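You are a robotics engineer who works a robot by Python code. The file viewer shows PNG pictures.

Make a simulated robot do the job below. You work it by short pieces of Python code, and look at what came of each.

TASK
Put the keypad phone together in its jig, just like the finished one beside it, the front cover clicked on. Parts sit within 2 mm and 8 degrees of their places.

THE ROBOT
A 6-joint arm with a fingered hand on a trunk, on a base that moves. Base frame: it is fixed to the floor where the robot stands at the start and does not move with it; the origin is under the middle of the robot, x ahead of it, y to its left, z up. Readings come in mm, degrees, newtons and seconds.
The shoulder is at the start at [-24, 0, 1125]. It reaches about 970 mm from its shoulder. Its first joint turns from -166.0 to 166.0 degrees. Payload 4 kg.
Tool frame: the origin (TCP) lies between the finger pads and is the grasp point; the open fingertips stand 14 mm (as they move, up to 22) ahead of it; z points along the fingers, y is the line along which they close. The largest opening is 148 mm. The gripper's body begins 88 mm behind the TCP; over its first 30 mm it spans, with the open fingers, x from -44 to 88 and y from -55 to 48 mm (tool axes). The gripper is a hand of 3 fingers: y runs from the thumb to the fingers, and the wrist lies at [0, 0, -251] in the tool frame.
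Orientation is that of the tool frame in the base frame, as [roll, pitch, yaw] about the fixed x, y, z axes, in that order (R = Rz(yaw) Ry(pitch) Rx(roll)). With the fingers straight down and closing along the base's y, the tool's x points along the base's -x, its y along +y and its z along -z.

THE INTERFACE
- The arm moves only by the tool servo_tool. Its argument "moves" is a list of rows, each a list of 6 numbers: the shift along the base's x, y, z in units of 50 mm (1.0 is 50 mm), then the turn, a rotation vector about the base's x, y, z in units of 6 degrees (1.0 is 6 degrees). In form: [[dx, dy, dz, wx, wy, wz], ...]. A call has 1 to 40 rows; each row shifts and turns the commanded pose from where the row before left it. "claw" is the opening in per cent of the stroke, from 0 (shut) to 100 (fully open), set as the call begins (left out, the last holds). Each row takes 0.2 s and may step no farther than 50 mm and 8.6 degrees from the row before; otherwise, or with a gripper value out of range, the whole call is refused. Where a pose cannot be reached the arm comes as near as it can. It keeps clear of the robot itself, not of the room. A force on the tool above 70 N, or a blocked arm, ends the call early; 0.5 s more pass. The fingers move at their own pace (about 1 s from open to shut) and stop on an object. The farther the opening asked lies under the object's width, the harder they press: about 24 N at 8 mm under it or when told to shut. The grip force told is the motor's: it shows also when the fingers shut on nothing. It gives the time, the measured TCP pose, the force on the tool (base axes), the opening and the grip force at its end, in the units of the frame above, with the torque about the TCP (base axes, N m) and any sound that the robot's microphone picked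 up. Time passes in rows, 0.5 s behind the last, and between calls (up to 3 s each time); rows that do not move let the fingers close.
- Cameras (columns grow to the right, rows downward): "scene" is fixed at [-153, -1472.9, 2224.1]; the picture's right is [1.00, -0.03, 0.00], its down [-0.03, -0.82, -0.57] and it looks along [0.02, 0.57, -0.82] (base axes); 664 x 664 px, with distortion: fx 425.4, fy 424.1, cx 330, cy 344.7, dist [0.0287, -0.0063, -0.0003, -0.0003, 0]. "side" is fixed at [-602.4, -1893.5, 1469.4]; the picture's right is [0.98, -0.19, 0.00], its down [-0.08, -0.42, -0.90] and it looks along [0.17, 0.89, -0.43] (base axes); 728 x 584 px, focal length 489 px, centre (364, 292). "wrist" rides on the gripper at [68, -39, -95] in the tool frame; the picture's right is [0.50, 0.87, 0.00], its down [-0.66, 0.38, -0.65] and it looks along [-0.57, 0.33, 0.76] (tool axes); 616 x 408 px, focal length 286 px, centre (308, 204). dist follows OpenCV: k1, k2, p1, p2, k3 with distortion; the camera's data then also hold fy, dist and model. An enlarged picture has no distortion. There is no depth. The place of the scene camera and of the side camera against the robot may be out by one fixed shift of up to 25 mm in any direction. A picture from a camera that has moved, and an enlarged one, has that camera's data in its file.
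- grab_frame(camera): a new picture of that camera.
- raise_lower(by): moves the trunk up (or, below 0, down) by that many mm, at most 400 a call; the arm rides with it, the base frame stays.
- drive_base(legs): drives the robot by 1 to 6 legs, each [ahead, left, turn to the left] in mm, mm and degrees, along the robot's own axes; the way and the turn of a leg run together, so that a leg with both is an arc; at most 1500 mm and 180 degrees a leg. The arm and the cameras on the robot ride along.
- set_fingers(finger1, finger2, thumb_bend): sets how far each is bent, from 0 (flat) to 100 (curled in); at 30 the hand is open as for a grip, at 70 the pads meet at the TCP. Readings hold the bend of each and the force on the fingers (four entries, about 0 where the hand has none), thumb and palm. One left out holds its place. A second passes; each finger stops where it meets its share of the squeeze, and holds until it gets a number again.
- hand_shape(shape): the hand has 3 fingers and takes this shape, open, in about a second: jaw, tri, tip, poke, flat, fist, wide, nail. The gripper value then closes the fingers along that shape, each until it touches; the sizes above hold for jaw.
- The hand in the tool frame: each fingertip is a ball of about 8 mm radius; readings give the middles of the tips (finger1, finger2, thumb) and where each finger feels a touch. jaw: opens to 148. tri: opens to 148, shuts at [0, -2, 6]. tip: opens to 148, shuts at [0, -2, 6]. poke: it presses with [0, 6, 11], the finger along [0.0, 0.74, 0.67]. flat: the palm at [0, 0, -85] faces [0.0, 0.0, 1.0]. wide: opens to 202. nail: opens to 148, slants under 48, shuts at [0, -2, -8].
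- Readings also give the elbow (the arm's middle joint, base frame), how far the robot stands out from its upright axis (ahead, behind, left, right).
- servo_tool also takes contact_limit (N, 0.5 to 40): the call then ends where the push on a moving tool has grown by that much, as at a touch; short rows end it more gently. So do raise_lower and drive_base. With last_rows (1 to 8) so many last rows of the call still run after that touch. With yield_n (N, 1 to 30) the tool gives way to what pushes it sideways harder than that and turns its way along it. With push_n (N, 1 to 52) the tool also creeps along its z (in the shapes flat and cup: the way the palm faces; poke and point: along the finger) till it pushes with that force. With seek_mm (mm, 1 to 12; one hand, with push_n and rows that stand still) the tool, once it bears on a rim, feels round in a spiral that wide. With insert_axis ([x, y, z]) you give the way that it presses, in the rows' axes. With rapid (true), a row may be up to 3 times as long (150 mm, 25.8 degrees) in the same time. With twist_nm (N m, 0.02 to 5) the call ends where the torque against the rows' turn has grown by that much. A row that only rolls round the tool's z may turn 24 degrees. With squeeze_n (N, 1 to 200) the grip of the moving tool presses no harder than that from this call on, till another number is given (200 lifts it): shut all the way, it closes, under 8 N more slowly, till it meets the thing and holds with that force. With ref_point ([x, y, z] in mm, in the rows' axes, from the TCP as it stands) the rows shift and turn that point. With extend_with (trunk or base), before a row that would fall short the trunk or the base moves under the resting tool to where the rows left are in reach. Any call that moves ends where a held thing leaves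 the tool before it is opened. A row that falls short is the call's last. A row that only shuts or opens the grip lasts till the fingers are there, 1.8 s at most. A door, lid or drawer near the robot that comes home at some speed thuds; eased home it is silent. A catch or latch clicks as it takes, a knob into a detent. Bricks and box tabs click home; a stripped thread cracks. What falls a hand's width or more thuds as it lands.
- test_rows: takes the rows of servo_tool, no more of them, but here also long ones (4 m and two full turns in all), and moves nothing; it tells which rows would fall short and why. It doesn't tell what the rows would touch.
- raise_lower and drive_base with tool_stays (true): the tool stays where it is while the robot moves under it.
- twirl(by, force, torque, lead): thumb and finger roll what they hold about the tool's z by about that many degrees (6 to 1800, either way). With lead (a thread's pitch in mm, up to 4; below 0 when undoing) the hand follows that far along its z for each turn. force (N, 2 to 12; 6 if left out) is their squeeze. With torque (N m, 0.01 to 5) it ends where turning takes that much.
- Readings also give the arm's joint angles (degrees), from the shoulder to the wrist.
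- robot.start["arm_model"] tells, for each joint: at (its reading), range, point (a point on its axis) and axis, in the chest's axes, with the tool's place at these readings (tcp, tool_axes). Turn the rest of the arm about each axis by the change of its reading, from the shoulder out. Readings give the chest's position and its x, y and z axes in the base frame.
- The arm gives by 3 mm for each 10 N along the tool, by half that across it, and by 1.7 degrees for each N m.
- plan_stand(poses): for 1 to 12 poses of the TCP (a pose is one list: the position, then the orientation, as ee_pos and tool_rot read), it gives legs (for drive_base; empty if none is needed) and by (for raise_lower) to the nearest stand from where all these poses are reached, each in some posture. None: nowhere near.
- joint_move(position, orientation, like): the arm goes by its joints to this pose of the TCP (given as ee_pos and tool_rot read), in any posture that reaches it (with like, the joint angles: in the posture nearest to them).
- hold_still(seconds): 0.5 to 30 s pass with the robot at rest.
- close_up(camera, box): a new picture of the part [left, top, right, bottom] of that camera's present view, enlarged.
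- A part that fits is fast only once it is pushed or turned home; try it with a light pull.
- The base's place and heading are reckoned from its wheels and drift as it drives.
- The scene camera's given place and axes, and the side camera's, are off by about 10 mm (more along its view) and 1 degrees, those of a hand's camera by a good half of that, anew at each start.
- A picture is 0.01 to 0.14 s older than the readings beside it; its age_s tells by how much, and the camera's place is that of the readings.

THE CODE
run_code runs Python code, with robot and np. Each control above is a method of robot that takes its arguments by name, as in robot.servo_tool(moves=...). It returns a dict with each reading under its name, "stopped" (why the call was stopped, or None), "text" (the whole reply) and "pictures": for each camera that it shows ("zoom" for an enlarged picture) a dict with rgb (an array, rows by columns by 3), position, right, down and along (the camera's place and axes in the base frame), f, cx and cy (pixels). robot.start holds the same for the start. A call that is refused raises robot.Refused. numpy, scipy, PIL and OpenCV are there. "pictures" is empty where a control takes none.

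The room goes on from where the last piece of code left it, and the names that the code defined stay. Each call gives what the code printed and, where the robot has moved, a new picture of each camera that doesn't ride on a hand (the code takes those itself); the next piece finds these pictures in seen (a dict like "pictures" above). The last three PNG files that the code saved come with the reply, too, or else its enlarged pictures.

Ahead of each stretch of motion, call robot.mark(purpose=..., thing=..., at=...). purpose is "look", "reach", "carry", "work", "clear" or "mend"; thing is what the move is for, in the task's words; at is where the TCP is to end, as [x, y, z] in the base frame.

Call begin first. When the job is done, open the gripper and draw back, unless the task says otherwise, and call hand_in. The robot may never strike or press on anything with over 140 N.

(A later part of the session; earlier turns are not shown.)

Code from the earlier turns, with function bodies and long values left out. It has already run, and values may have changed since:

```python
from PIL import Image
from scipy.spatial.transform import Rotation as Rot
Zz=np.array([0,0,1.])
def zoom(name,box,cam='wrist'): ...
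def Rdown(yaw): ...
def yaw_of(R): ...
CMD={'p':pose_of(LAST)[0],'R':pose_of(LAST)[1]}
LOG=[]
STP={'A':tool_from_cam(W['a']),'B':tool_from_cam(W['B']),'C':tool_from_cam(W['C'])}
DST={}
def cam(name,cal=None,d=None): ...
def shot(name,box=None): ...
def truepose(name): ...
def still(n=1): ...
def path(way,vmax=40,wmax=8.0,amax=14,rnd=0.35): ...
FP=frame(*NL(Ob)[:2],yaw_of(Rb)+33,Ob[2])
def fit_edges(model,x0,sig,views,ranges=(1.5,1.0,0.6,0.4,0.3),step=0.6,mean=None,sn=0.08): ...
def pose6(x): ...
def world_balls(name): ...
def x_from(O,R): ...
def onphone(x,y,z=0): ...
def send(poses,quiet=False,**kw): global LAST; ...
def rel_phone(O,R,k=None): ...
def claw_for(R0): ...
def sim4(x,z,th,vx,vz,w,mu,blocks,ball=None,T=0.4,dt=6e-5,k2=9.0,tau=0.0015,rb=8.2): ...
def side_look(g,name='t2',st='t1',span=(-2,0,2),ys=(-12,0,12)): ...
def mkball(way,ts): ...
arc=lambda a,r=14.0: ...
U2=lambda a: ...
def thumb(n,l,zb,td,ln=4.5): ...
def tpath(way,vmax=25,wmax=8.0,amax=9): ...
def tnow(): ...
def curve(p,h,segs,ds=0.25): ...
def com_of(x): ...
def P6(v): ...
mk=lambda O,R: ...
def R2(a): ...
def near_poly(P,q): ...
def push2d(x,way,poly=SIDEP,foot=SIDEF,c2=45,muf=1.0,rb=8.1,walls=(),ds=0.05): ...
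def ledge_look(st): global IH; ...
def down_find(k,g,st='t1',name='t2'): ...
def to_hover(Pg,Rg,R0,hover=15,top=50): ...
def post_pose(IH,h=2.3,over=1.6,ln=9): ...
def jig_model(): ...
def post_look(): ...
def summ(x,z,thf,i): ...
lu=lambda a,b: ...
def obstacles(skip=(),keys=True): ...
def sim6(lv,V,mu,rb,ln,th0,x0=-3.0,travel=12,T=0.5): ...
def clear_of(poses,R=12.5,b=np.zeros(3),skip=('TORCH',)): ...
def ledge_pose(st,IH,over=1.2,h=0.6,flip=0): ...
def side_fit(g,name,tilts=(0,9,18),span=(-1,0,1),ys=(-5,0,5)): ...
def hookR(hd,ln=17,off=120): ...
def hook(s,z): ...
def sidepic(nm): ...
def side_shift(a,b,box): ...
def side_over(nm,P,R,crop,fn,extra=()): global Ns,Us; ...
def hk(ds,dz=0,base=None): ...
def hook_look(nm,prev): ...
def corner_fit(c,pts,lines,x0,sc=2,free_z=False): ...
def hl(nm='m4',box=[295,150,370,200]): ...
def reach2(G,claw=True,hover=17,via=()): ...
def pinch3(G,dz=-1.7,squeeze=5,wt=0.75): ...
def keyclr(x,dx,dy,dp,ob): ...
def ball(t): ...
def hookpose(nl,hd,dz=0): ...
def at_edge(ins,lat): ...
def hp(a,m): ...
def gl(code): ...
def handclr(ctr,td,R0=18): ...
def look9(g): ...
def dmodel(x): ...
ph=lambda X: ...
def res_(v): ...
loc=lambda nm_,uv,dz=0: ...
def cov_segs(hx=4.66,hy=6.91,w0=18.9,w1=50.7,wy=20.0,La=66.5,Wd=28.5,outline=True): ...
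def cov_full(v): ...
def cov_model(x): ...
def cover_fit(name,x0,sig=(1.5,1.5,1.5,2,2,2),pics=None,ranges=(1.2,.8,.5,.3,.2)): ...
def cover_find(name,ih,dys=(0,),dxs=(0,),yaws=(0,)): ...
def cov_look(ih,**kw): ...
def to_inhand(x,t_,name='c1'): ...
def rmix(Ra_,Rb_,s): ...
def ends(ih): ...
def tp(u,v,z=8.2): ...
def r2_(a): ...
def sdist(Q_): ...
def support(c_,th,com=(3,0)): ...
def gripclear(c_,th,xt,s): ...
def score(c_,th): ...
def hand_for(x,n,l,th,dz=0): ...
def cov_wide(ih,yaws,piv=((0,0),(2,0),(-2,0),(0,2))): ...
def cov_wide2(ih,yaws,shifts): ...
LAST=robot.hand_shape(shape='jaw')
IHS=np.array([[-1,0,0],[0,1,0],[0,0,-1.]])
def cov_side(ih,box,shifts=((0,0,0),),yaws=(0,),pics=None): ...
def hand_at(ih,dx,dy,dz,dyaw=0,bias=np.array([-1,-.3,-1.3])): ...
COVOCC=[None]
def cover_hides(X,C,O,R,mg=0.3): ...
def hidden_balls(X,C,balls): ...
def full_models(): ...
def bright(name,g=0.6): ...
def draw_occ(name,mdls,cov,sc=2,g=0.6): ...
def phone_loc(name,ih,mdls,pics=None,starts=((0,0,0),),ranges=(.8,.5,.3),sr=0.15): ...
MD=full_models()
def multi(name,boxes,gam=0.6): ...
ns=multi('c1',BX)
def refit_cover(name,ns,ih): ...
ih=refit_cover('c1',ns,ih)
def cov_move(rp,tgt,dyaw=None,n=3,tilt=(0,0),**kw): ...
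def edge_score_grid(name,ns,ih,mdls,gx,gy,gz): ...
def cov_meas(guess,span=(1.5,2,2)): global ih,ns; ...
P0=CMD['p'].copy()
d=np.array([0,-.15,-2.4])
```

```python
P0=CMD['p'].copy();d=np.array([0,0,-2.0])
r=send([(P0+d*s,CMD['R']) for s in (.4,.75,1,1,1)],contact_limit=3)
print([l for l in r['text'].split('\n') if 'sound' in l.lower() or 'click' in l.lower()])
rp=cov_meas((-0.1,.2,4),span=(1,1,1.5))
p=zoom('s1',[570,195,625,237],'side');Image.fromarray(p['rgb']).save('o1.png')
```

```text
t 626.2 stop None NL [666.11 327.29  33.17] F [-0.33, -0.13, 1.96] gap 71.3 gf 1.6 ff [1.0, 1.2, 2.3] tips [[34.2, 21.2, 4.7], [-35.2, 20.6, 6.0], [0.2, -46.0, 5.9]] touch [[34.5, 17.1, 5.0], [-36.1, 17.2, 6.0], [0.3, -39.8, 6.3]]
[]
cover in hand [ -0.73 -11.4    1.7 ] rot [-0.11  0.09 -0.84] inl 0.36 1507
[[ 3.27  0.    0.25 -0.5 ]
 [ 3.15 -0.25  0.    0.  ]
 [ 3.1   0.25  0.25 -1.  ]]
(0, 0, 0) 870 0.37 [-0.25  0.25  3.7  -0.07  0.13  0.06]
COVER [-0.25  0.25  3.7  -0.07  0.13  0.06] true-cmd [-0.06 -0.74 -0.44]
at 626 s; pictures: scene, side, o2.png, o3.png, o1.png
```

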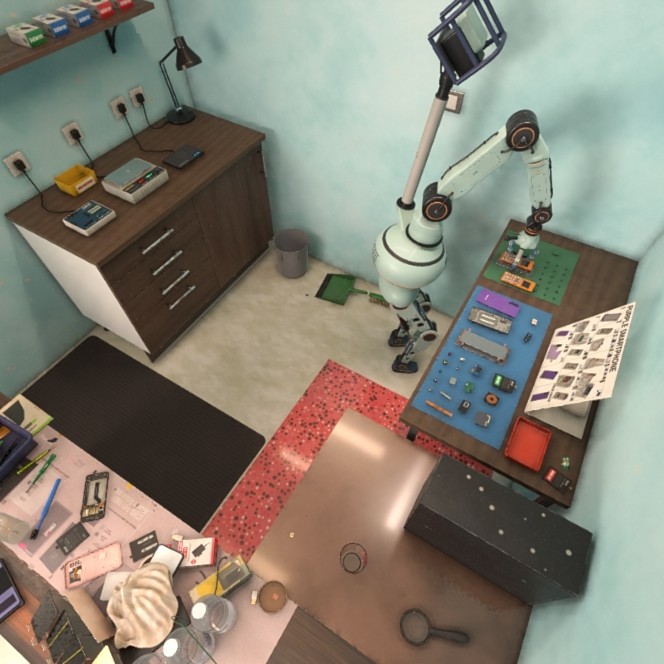

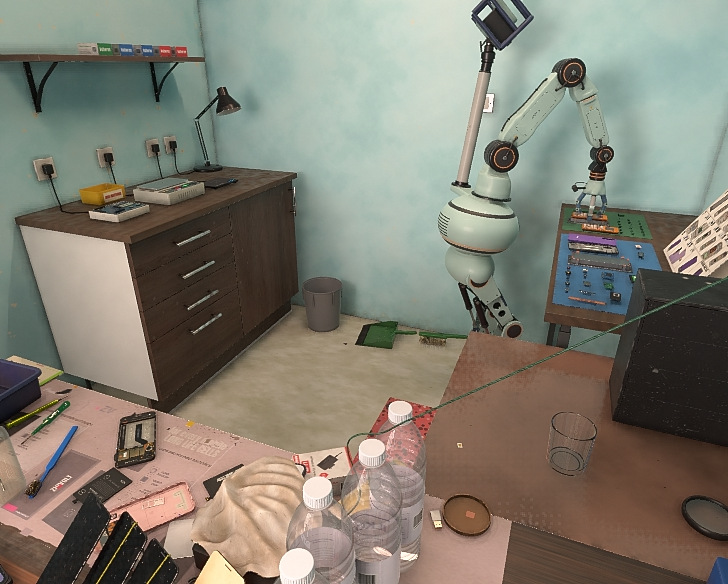

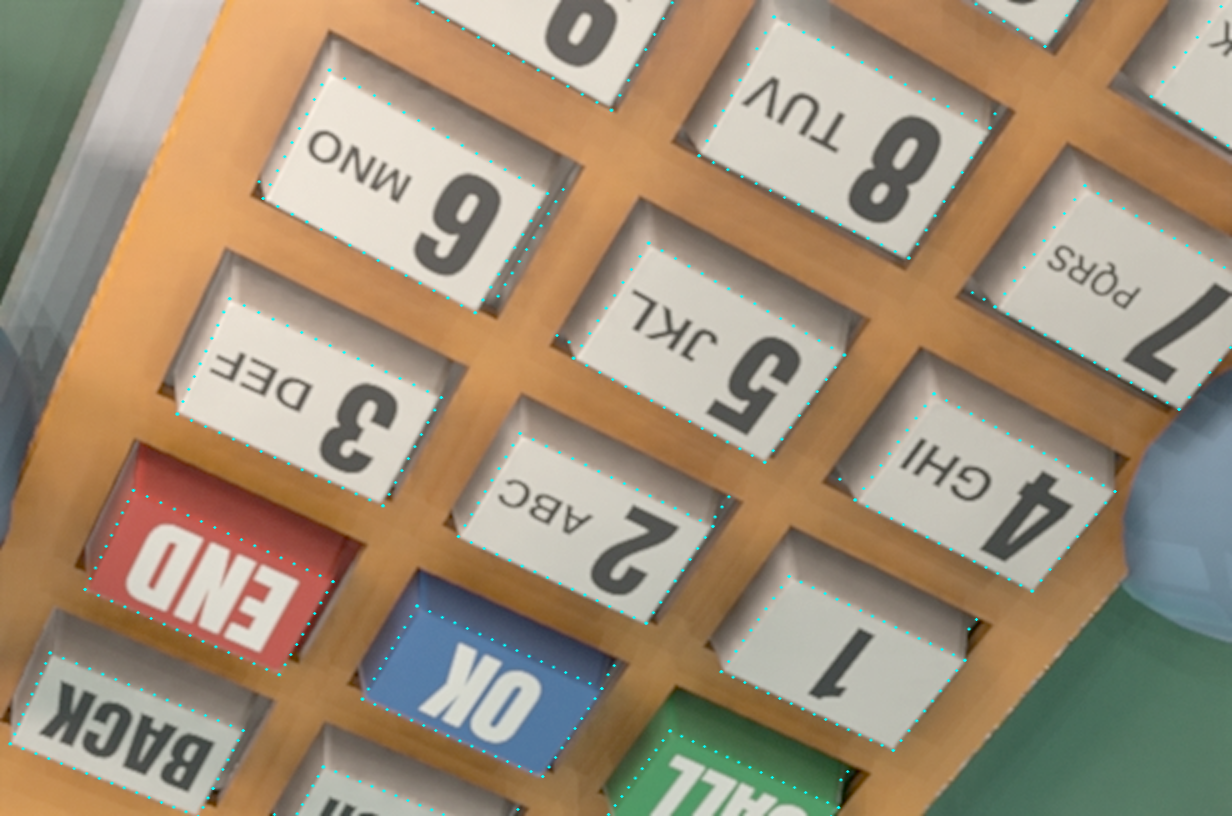

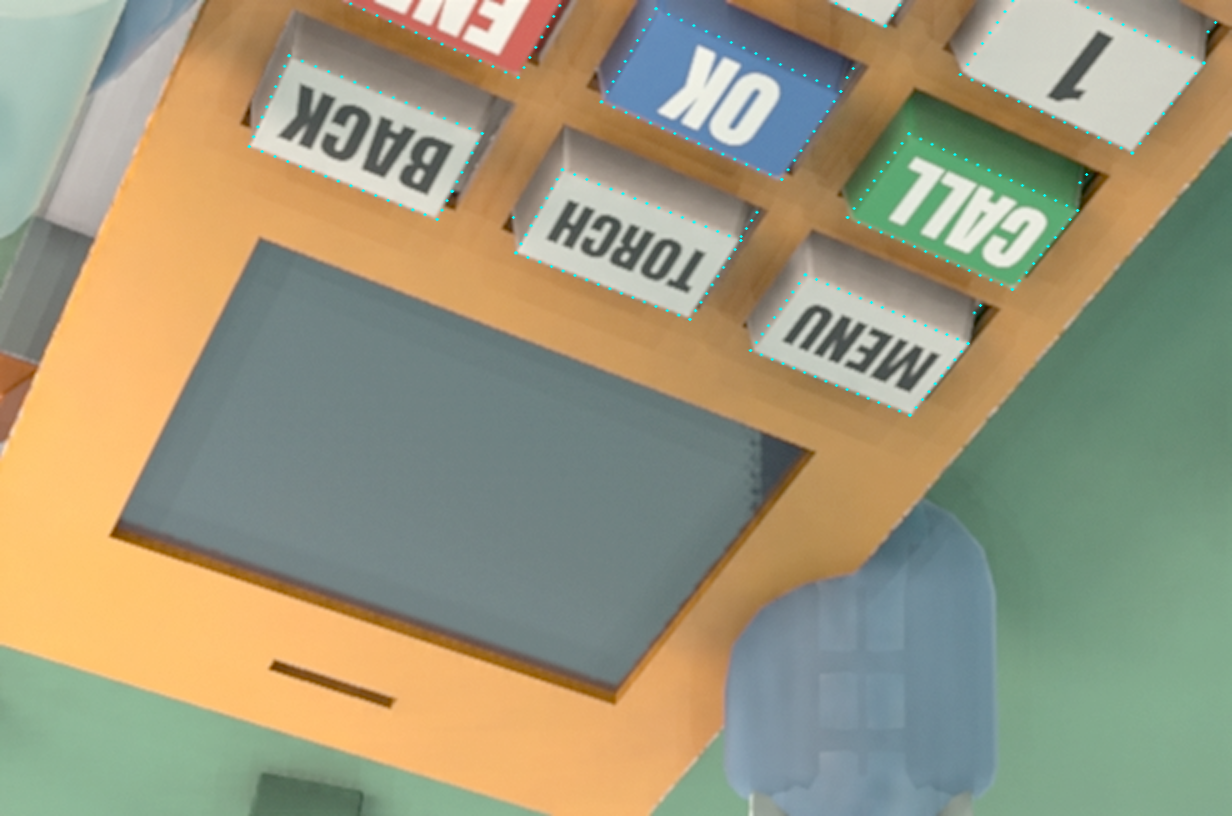

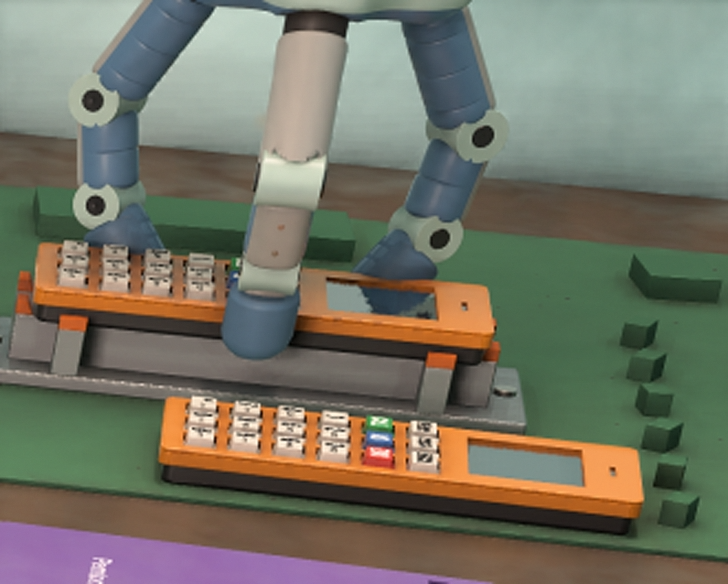

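```python
for (P_l,R_l),kw,rr in LOG[-5:]: print(rr['t'],[k for k in rr if 'sound' in k.lower()],[l for l in rr['text'].split('\n') if 'sound' in l.lower()])
robot.mark(purpose='clear',thing='front cover',at=[float(v) for v in CMD['p']+20*Zz])
r=send(still(3),claw=claw_for(50))
rp=cov_meas((-0.1,.2,3.7),span=(.75,.75,1))
```

```text
622.3 [] []
623.3 [] []
624.0 [] []
625.0 [] []
626.2 [] []
t 627.6 stop None NL [665.5  327.13  33.67] F [-0.19, 0.14, 0.44] gap 83.7 gf 0.1 ff [0.0, 0.1, 0.0] tips [[42.8, 25.4, 5.8], [-43.0, 25.1, 6.5], [-0.1, -50.3, 6.3]] touch None
cover in hand [ -0.75 -11.9    1.1 ] rot [-0.07  0.06 -0.75] inl 0.35 1500
[[ 3.11  0.   -0.25  0.  ]
 [ 3.03  0.25 -0.25 -0.5 ]
 [ 2.99  0.25  0.   -0.5 ]]
(0, 0, 0) 860 0.36 [-0.24 -0.24  3.73 -0.11  0.14 -0.02]
COVER [-0.24 -0.24  3.73 -0.11  0.14 -0.02] true-cmd [-0.06 -0.74 -1.01]
at 628 s; pictures: scene, side, o1.png, o2.png, o3.png
```

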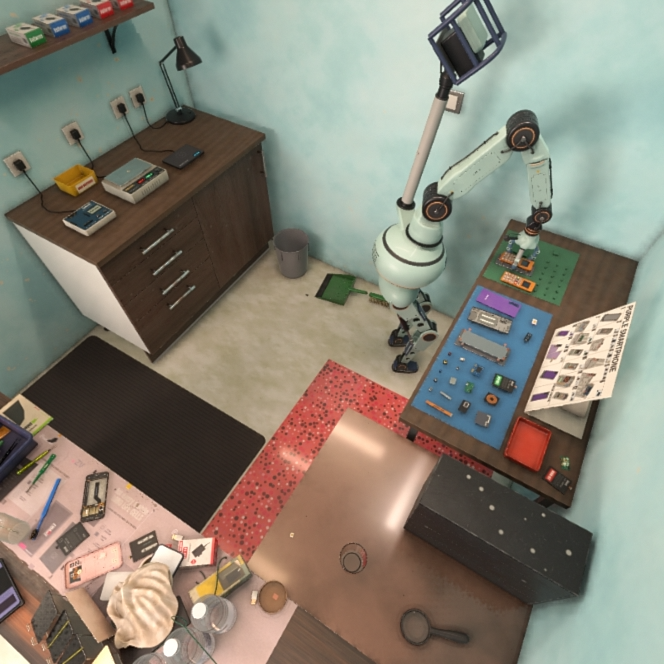

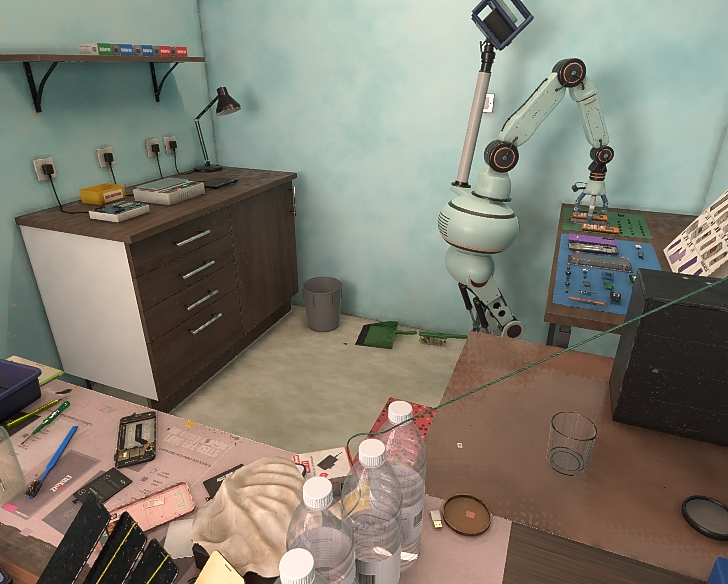

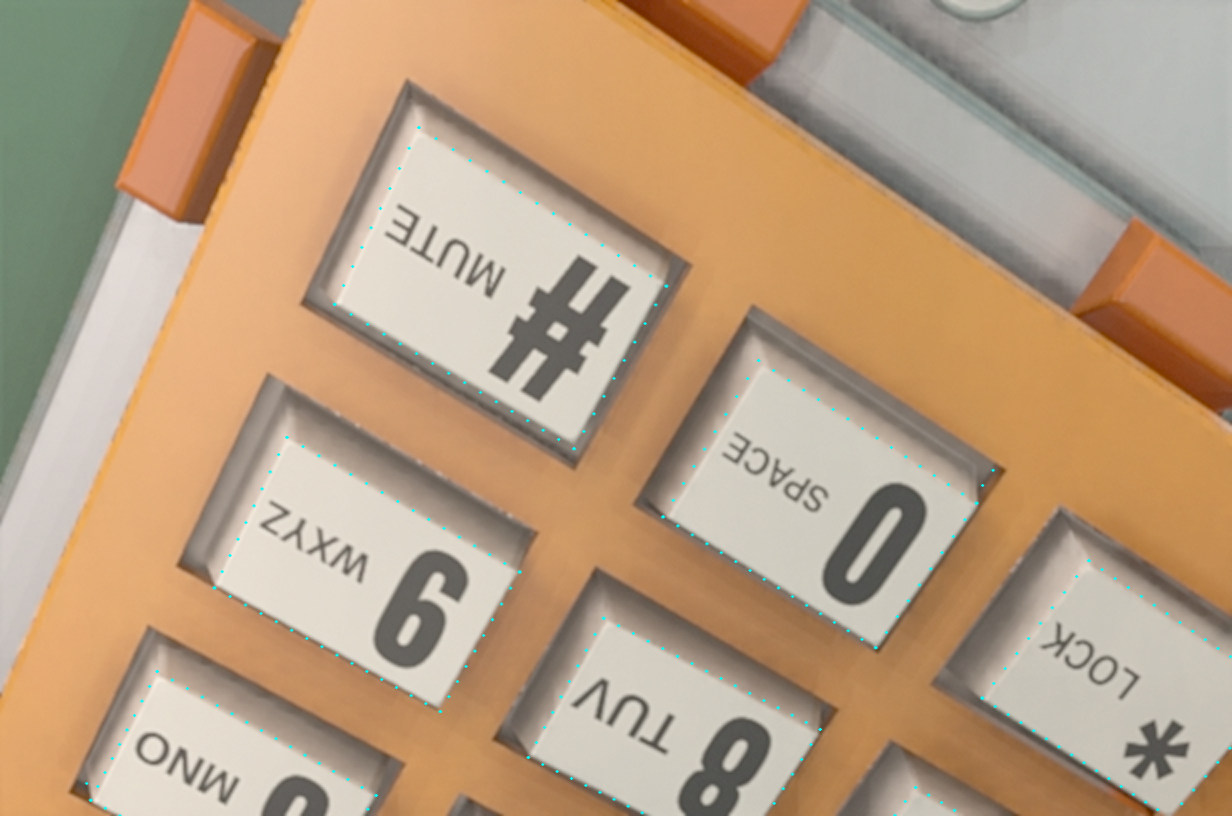

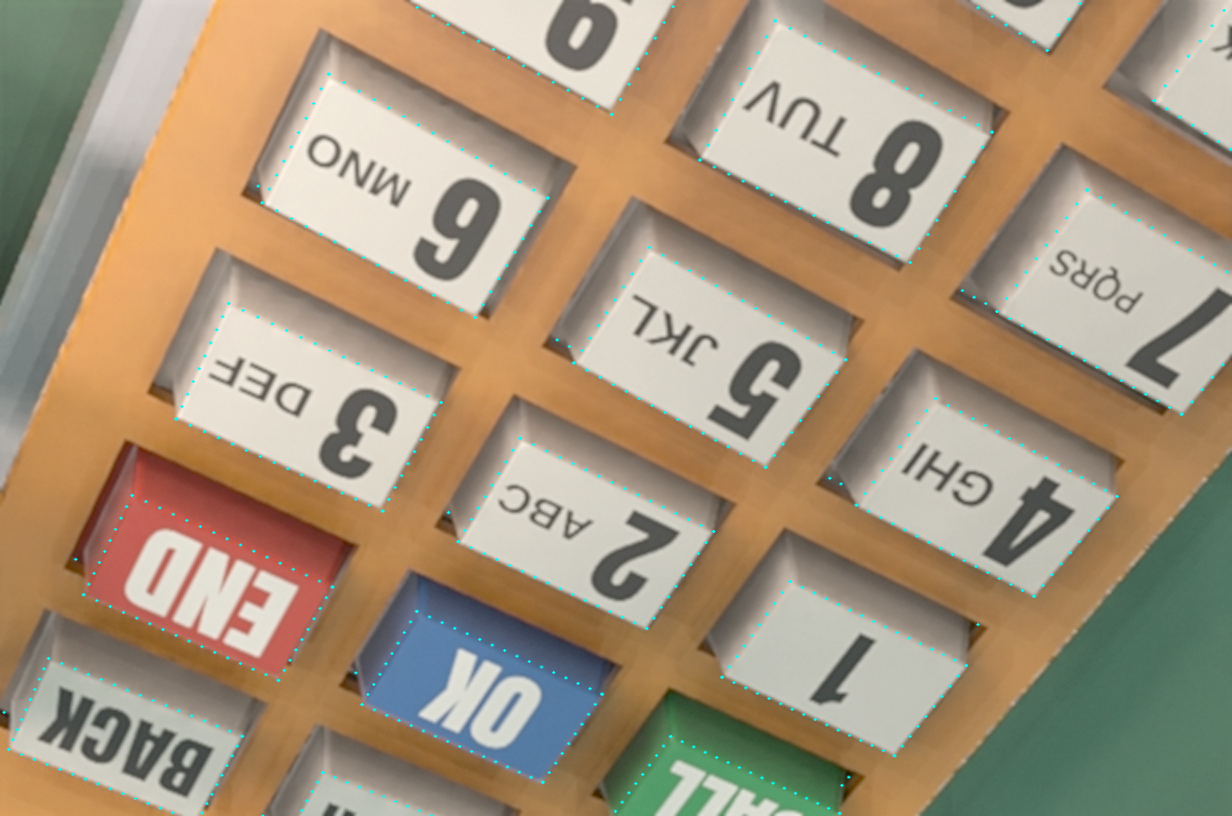

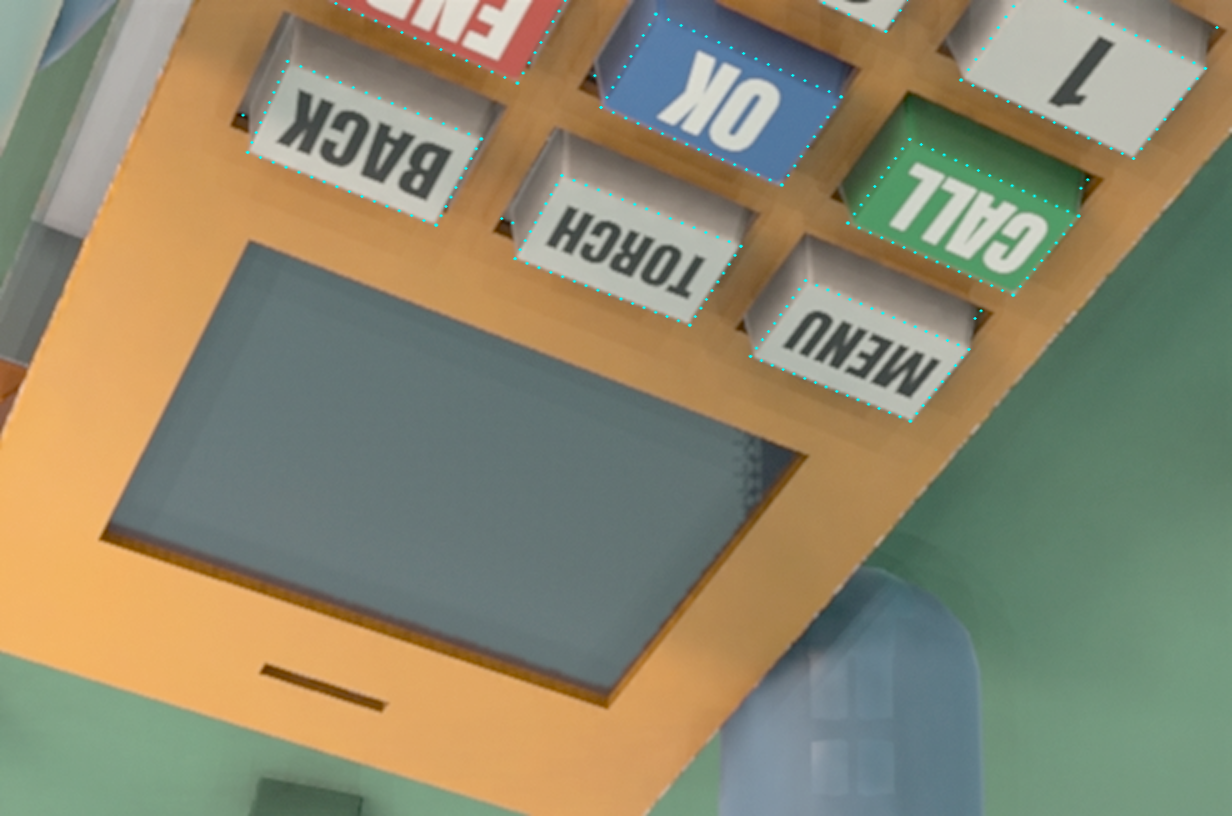

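```python
P,R=truepose('c1');off=CMD['p']-P
P0,R0=CMD['p'].copy(),CMD['R'].copy()
r=send([(P0+Zz*z,R0) for z in (3,9,16,21)])
Rp=Rdown(yaw_of(R0)+(rp[5]*0)+(-30)+(-Rot.from_matrix(FP[1].T@R@IHS).as_rotvec(degrees=True)[2]))
Pp=onphone(32.3,0,24.5)[0]+off
robot.mark(purpose='reach',thing='front cover',at=[float(v) for v in Pp-6*Zz])
r=send(path([(Pp+Zz*1.5,Rp)],vmax=14,wmax=7,amax=6)+[(Pp,Rp)],claw=claw_for(28),squeeze_n=200)
for t_ in r['fingertips']: print(rel_phone(Pp-off+Rp@np.array(t_),FP[1])[:3].round(1))
p=shot('w0');Image.fromarray(p['rgb']).resize((1232,816)).save('o2.png')
p=zoom('s1',[570,190,625,232],'side');Image.fromarray(p['rgb']).save('o3.png')
p=zoom('s1',[495,235,545,285],'scene');Image.fromarray(p['rgb']).save('o1.png')
```

```text
t 628.7 stop None NL [666.19 327.34  53.37] F [0.2, -1.1, 0.4] gap 83.7 gf 0.0 ff [0.0, 0.0, 0.0] tips [[42.8, 25.4, 5.8], [-43.0, 25.1, 6.5], [-0.1, -50.3, 6.3]] touch None
t 630.6 stop None NL [699.25 315.19  52.37] F [-0.3, 0.0, -0.7] gap 40.3 gf 0.0 ff [0.0, 0.0, 0.1] tips [[23.6, 13.7, 5.6], [-23.9, 13.7, 5.1], [-0.1, -28.3, 6.4]] touch None
[18.8 23.7 18.9]
[59.8 -0.1 19.4]
[ 18.2 -24.5  18.1]
at 631 s; pictures: scene, side, o2.png, o3.png, o1.png
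```

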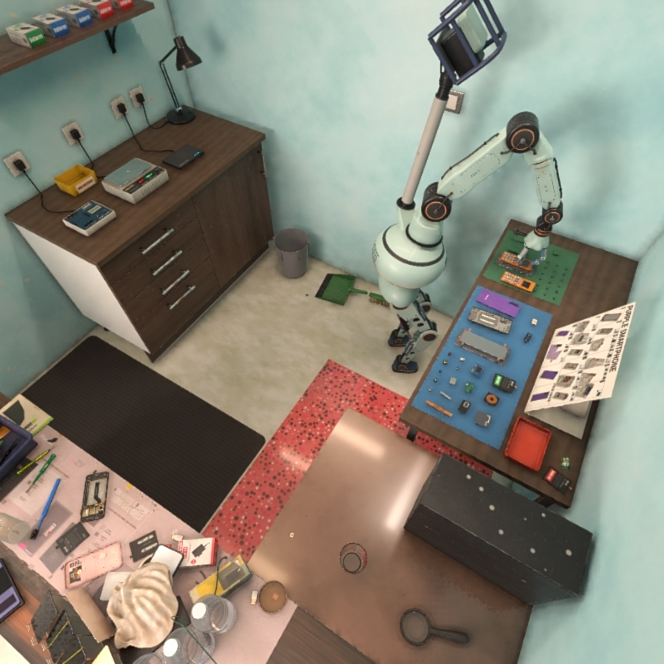

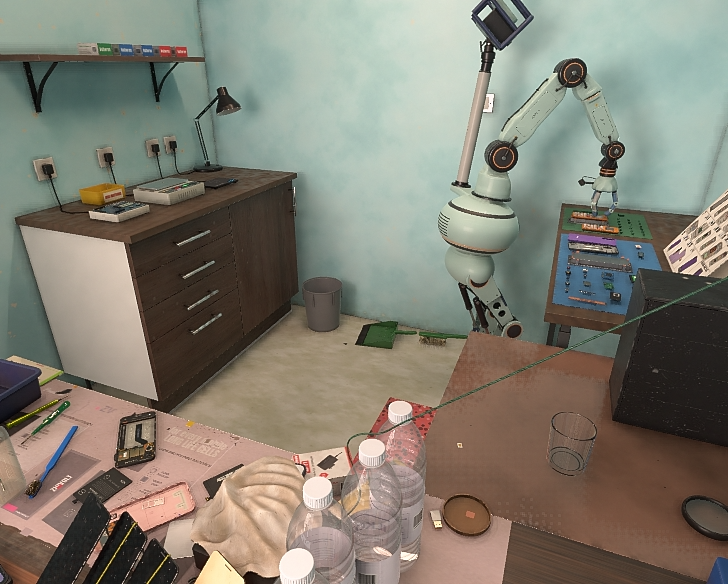

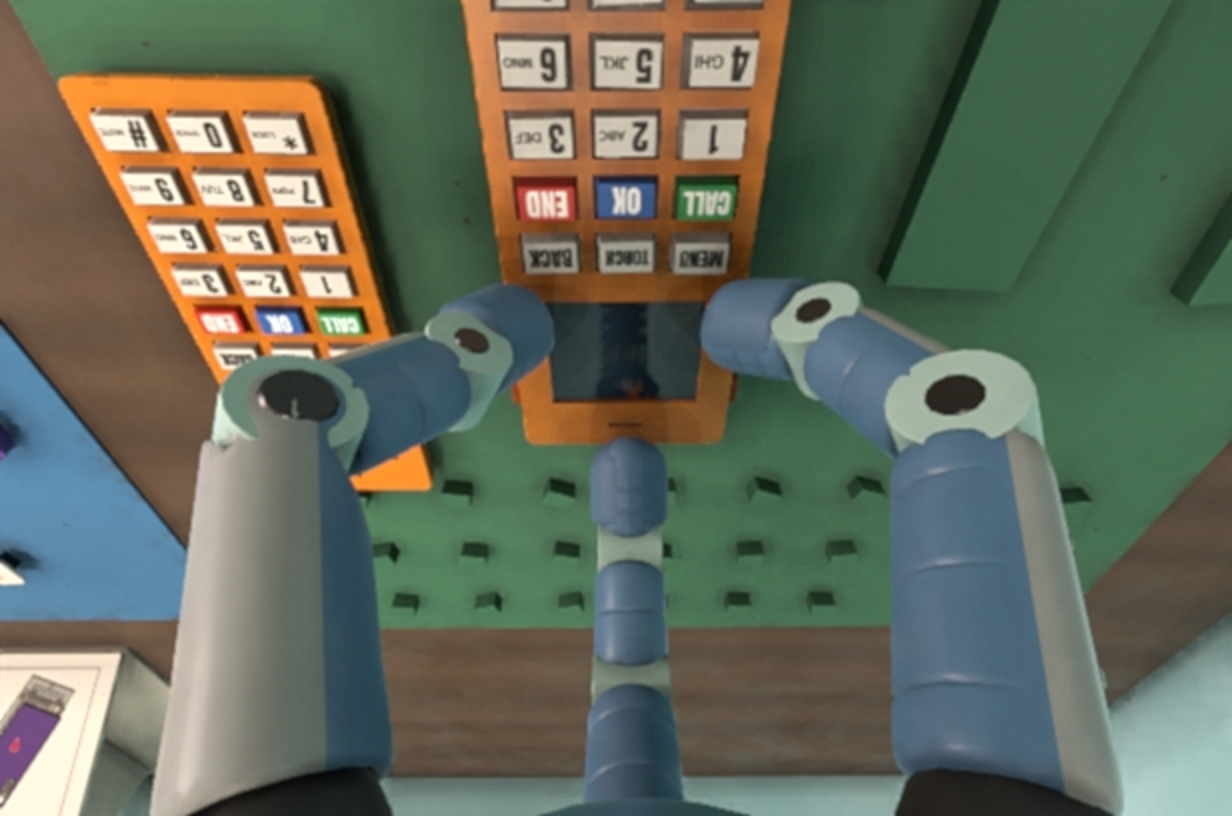

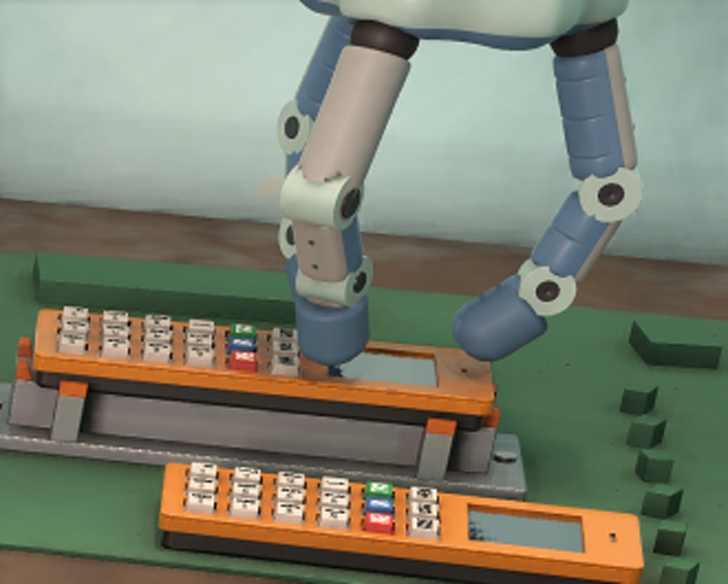

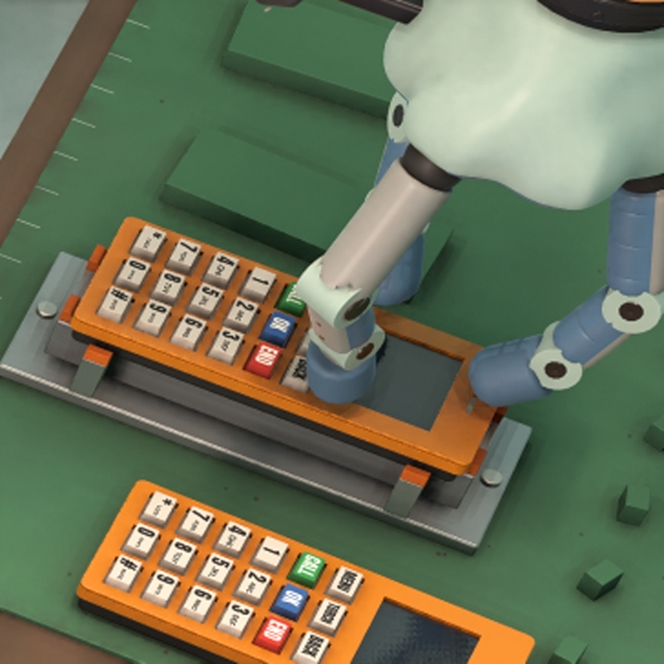

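```python
shot('c1',[180,0,450,240]);DST['c1']=np.r_[CMD['p']-off-STP['c1'][0],0,0,0];COVOCC[0]=None
best=None
for a in (-1,0,1):
    for b in (-1,0,1):
        xx,inf=fit_edges(cov_model,x_from(*onphone(-.24+a,-.24+b,3.7)),(2,2,1.5,1,1,1),[('c1',cam('c1'),world_balls('c1'))],ranges=(1,.6,.4,.3),step=1.5)
        if best is None or inf['inl']>best[1]['inl']: best=(xx,inf)
Oc,Rc_=pose6(best[0]);P,R=truepose('c1');tips_=np.array([Rc_.T@(P+R@np.array(t_)-Oc) for t_ in LAST['fingertips']]);print(best[1]['inl'],tips_.round(1))
dy=-(tips_[0,1]+tips_[2,1])/2;dx=18.8-(tips_[0,0]+tips_[2,0])/2;print(dx,dy)
def snd(r): return [l for l in r['text'].split('\n') if any(w in l.lower() for w in ('sound','click','heard','micro'))]
if abs(dx)<2.5 and abs(dy)<2.5:
    P0=CMD['p'].copy();d=FP[1]@np.array([dx,dy,0]);h=tips_[:,2].min()-8.7
    robot.mark(purpose='work',thing='front cover',at=[float(v) for v in P0+d-Zz*(h+2)])
    r=send([(P0+d*.7-Zz*h*.4,Rp),(P0+d-Zz*h*.8,Rp),(P0+d-Zz*h,Rp)])
    r=send(still(6),push_n=15);print(snd(r));print(r['text'])
```

```text
0.69 [[ 19.   23.9  15.7]
 [ 60.2   0.2  15.9]
 [ 18.6 -24.3  14.7]]
0.006090524434672062 0.2154102085120435
t 631.5 stop None NL [699.18 314.19  45.97] F [1.6, 0.6, 3.8] gap 40.4 gf 0.0 ff [3.5, 0.0, 0.2] tips [[23.6, 13.7, 5.6], [-23.9, 13.7, 5.1], [-0.1, -28.3, 6.4]] touch [[23.1, 12.9, 14.7], None, None]
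t 632.9 stop None NL [699.15 314.41  45.97] F [-0.67, 0.66, 12.83] gap 39.8 gf 0.1 ff [4.3, 2.7, 7.5] tips [[23.6, 13.7, 5.6], [-24.2, 14.6, 5.3], [-0.1, -28.3, 6.4]] touch [[22.9, 13.8, 15.3], [-20.5, 17.5, 15.0], [0.8, -30.9, 15.0]]
[]
t: 632.9
ee_pos: [757.0, -119.3, 897.7]
tool_rot: [-179.8, 0.0, 116.7]
contact_force: [0.6, 0.3, 14.5]
mean force: [-0.67, 0.66, 12.83]
moment: [0.0, 0.12, -0.06]
finger_gap: 39.8
gripper_force: 0.1
shape: jaw
bend: [59.0, 60.0, 59.0]
finger forces: [4.3, 2.7, 0.1, 0.0, 7.5, 0.0]
fingertips: [[23.6, 13.7, 5.6], [-24.2, 14.6, 5.3], [-0.1, -28.3, 6.4]]
touch: [[22.9, 13.8, 15.3], [-20.5, 17.5, 15.0], [0.8, -30.9, 15.0]]
joint angles: [15.8, 23.4, 0.0, 118.9, 3.9, 30.7, -45.9]
elbow: [557.5, -52.2, 1427.0]
joints allow a turn about the tool's z of: [220.0, -120.0]
trunk travel left (down, up): [-275.0, 42.0]
robot x, y, heading: [371.2, -3.5, 0.0]
stands out: [452.0, 278.0, 358.0, 260.0]
chest position: [312.9, -0.1, 1129.6]
chest axes: [[0.9913, -0.0038, -0.1316], [0.0038, 1.0, -0.0002], [0.1316, -0.0003, 0.9913]]
at 633 s; pictures: scene, side, 1520_zoom.png
```

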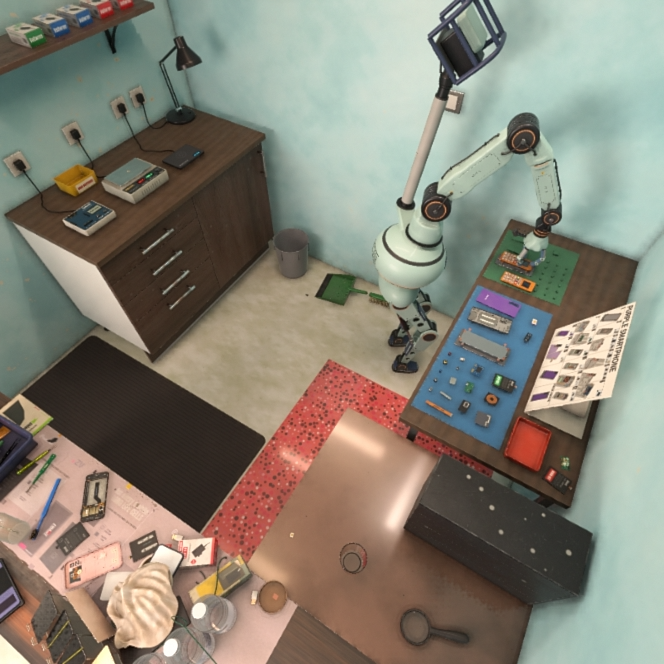

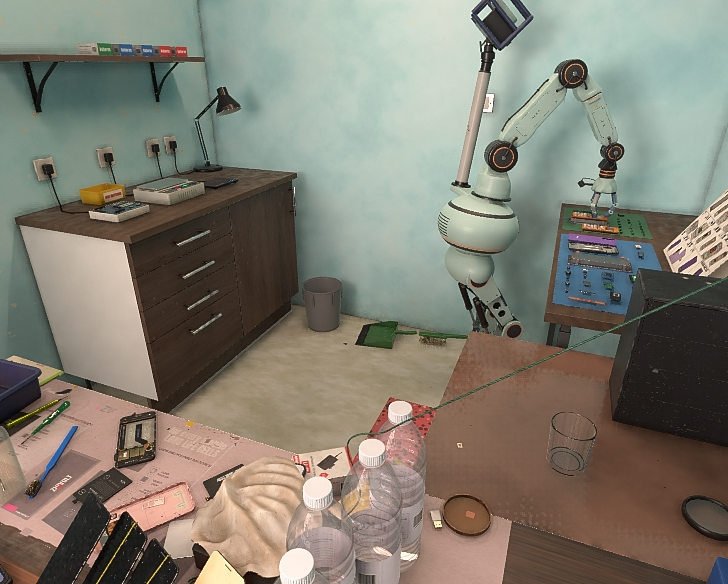

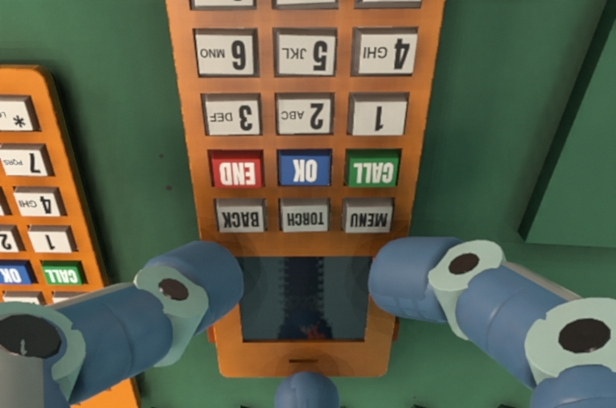

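```python
print([(rr['t'],snd(rr)) for _,_,rr in LOG if snd(rr)][:6])
r=send(still(5),push_n=26);print(snd(r),r['moment'])
p=zoom('s1',[575,198,620,232],'side');Image.fromarray(p['rgb']).save('o3.png')
p=shot('c1',[180,0,450,240]);Image.fromarray(p['rgb']).resize((1232,816)).save('o2.png')
```

```text
[(631.5, ['heard: snap'])]
t 634.4 stop None NL [699.35 314.66  46.07] F [-0.43, 0.69, 25.25] gap 39.2 gf 0.0 ff [11.6, 3.7, 11.6] tips [[23.6, 13.7, 5.6], [-24.2, 14.6, 5.3], [-0.1, -28.3, 6.4]] touch [[22.8, 13.2, 14.8], [-21.7, 16.5, 14.8], [-0.5, -30.5, 14.6]]
[] [0.11, 0.22, 0.07]
at 634 s; pictures: scene, side, o3.png, o2.png
```

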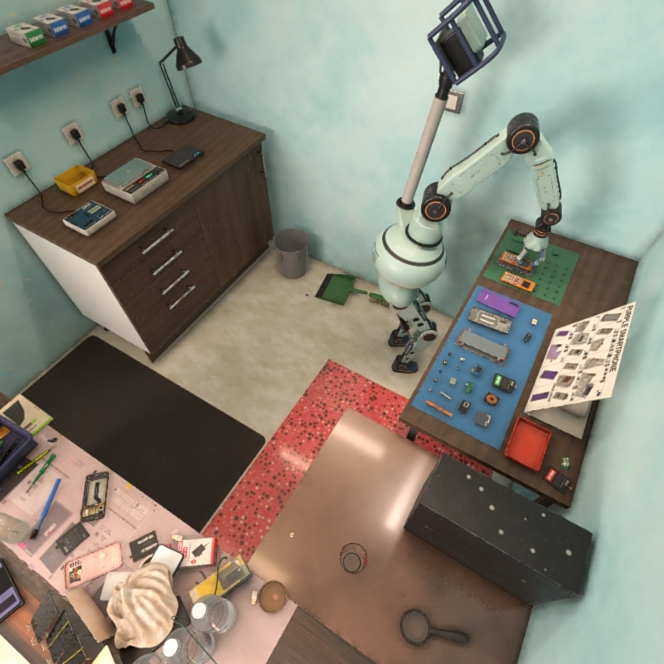

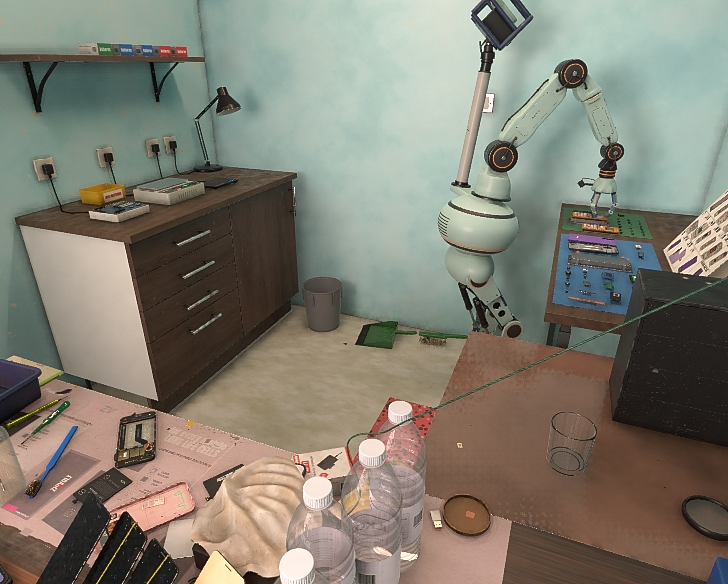

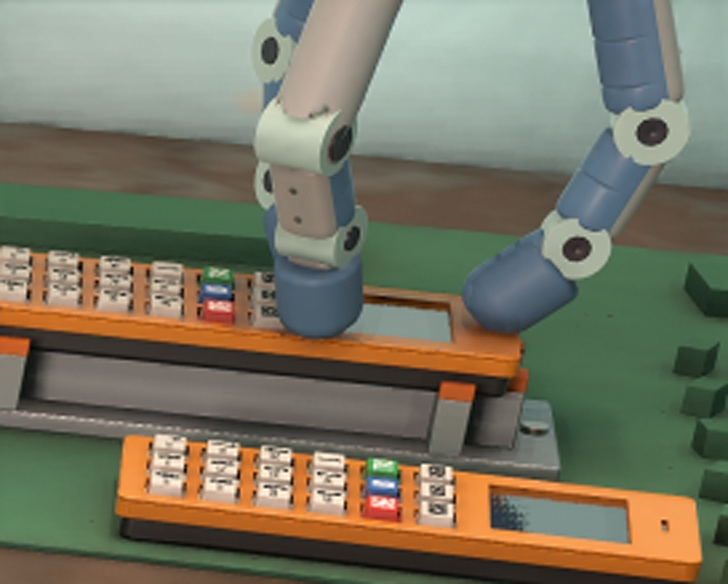

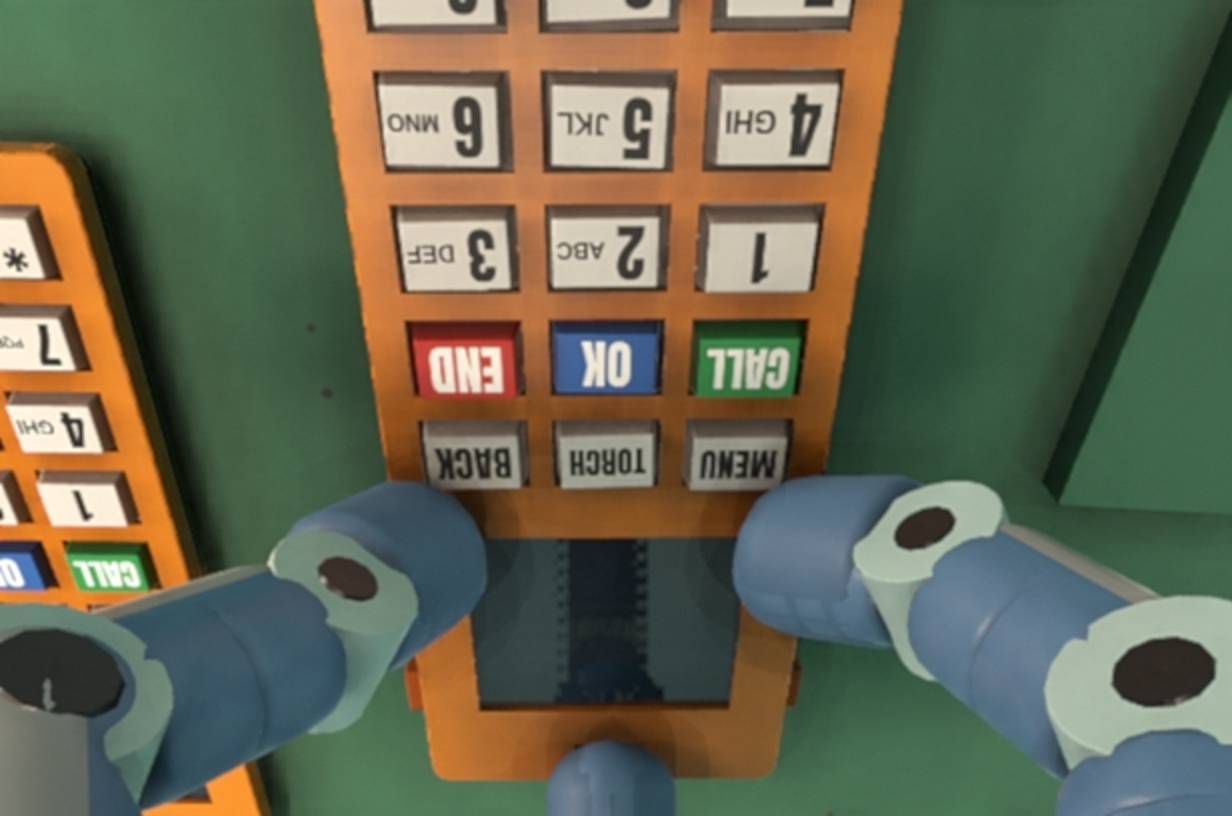

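```python
for _,_,rr in LOG[-3:]: print(rr['t'],snd(rr),rr['contact_force'])
def seat_meas(boxes,guess_off):
    global ih,ns
    shot('c1',[180,0,450,240]);DST['c1']=np.r_[guess_off,0,0,0];COVOCC[0]=None;ns=multi('c1',boxes,gam=.8)
    best=None
    for a in (-1,0,1):
      for b in (-1,0,1):
        for c_ in (-1.5,0,1.5):
            xx,inf=fit_edges(cov_model,x_from(*onphone(a,b,3.7+c_)),(2,2,1.5,1,1,1),[('c1',cam('c1'),world_balls('c1'))],ranges=(1,.6,.4,.3),step=2)
            if best is None or inf['inl']>best[1]['inl']: best=(xx,inf)
    P,R=truepose('c1');O,Ro=pose6(best[0]);ih=refit_cover('c1',ns,(R.T@(O-P),R.T@Ro))
    DST['c1'][:3]+=onphone(0,0,3.7)[0]-(P+R@ih[0])
    g_=edge_score_grid('c1',ns,ih,MD,np.arange(-1,1.1,.25),np.arange(-1,1.1,.25),np.arange(-1,1.1,.5));print(g_[:2].round(2))
    DST['c1'][:3]+=FP[1]@g_[0,1:]
    rp=phone_loc('c1',ih,MD,pics=ns,starts=[(0,0,0)],ranges=(.5,.4,.3,.2),sr=.3)
    P,R=truepose('c1')
    for i,n_ in enumerate(ns): Image.fromarray(draw_occ(n_,MD,(P+R@ih[0],R@ih[1]),g=1)).save(f'o{i+1}.png')
    return rp
rp=seat_meas([[225,0,405,119],[225,90,405,209]],np.array([.3,.8,-.3]));print(rp)
```

```text
631.5 ['heard: snap'] [1.6, 0.6, 3.8]
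632.9 [] [0.6, 0.3, 14.5]
634.4 [] [-0.2, -0.7, 25.8]
cover in hand [ 27.49 -16.54  15.28] rot [  0.58  -0.09 -29.87] inl 0.4 1030
[[3.57 0.   0.   0.  ]
 [3.5  0.   0.   0.5 ]]
(0, 0, 0) 529 0.34 [ 0.    0.04  3.82 -0.98 -0.16 -0.17]
[ 0.    0.04  3.82 -0.98 -0.16 -0.17]
at 634 s; pictures: o1.png, o2.png
```

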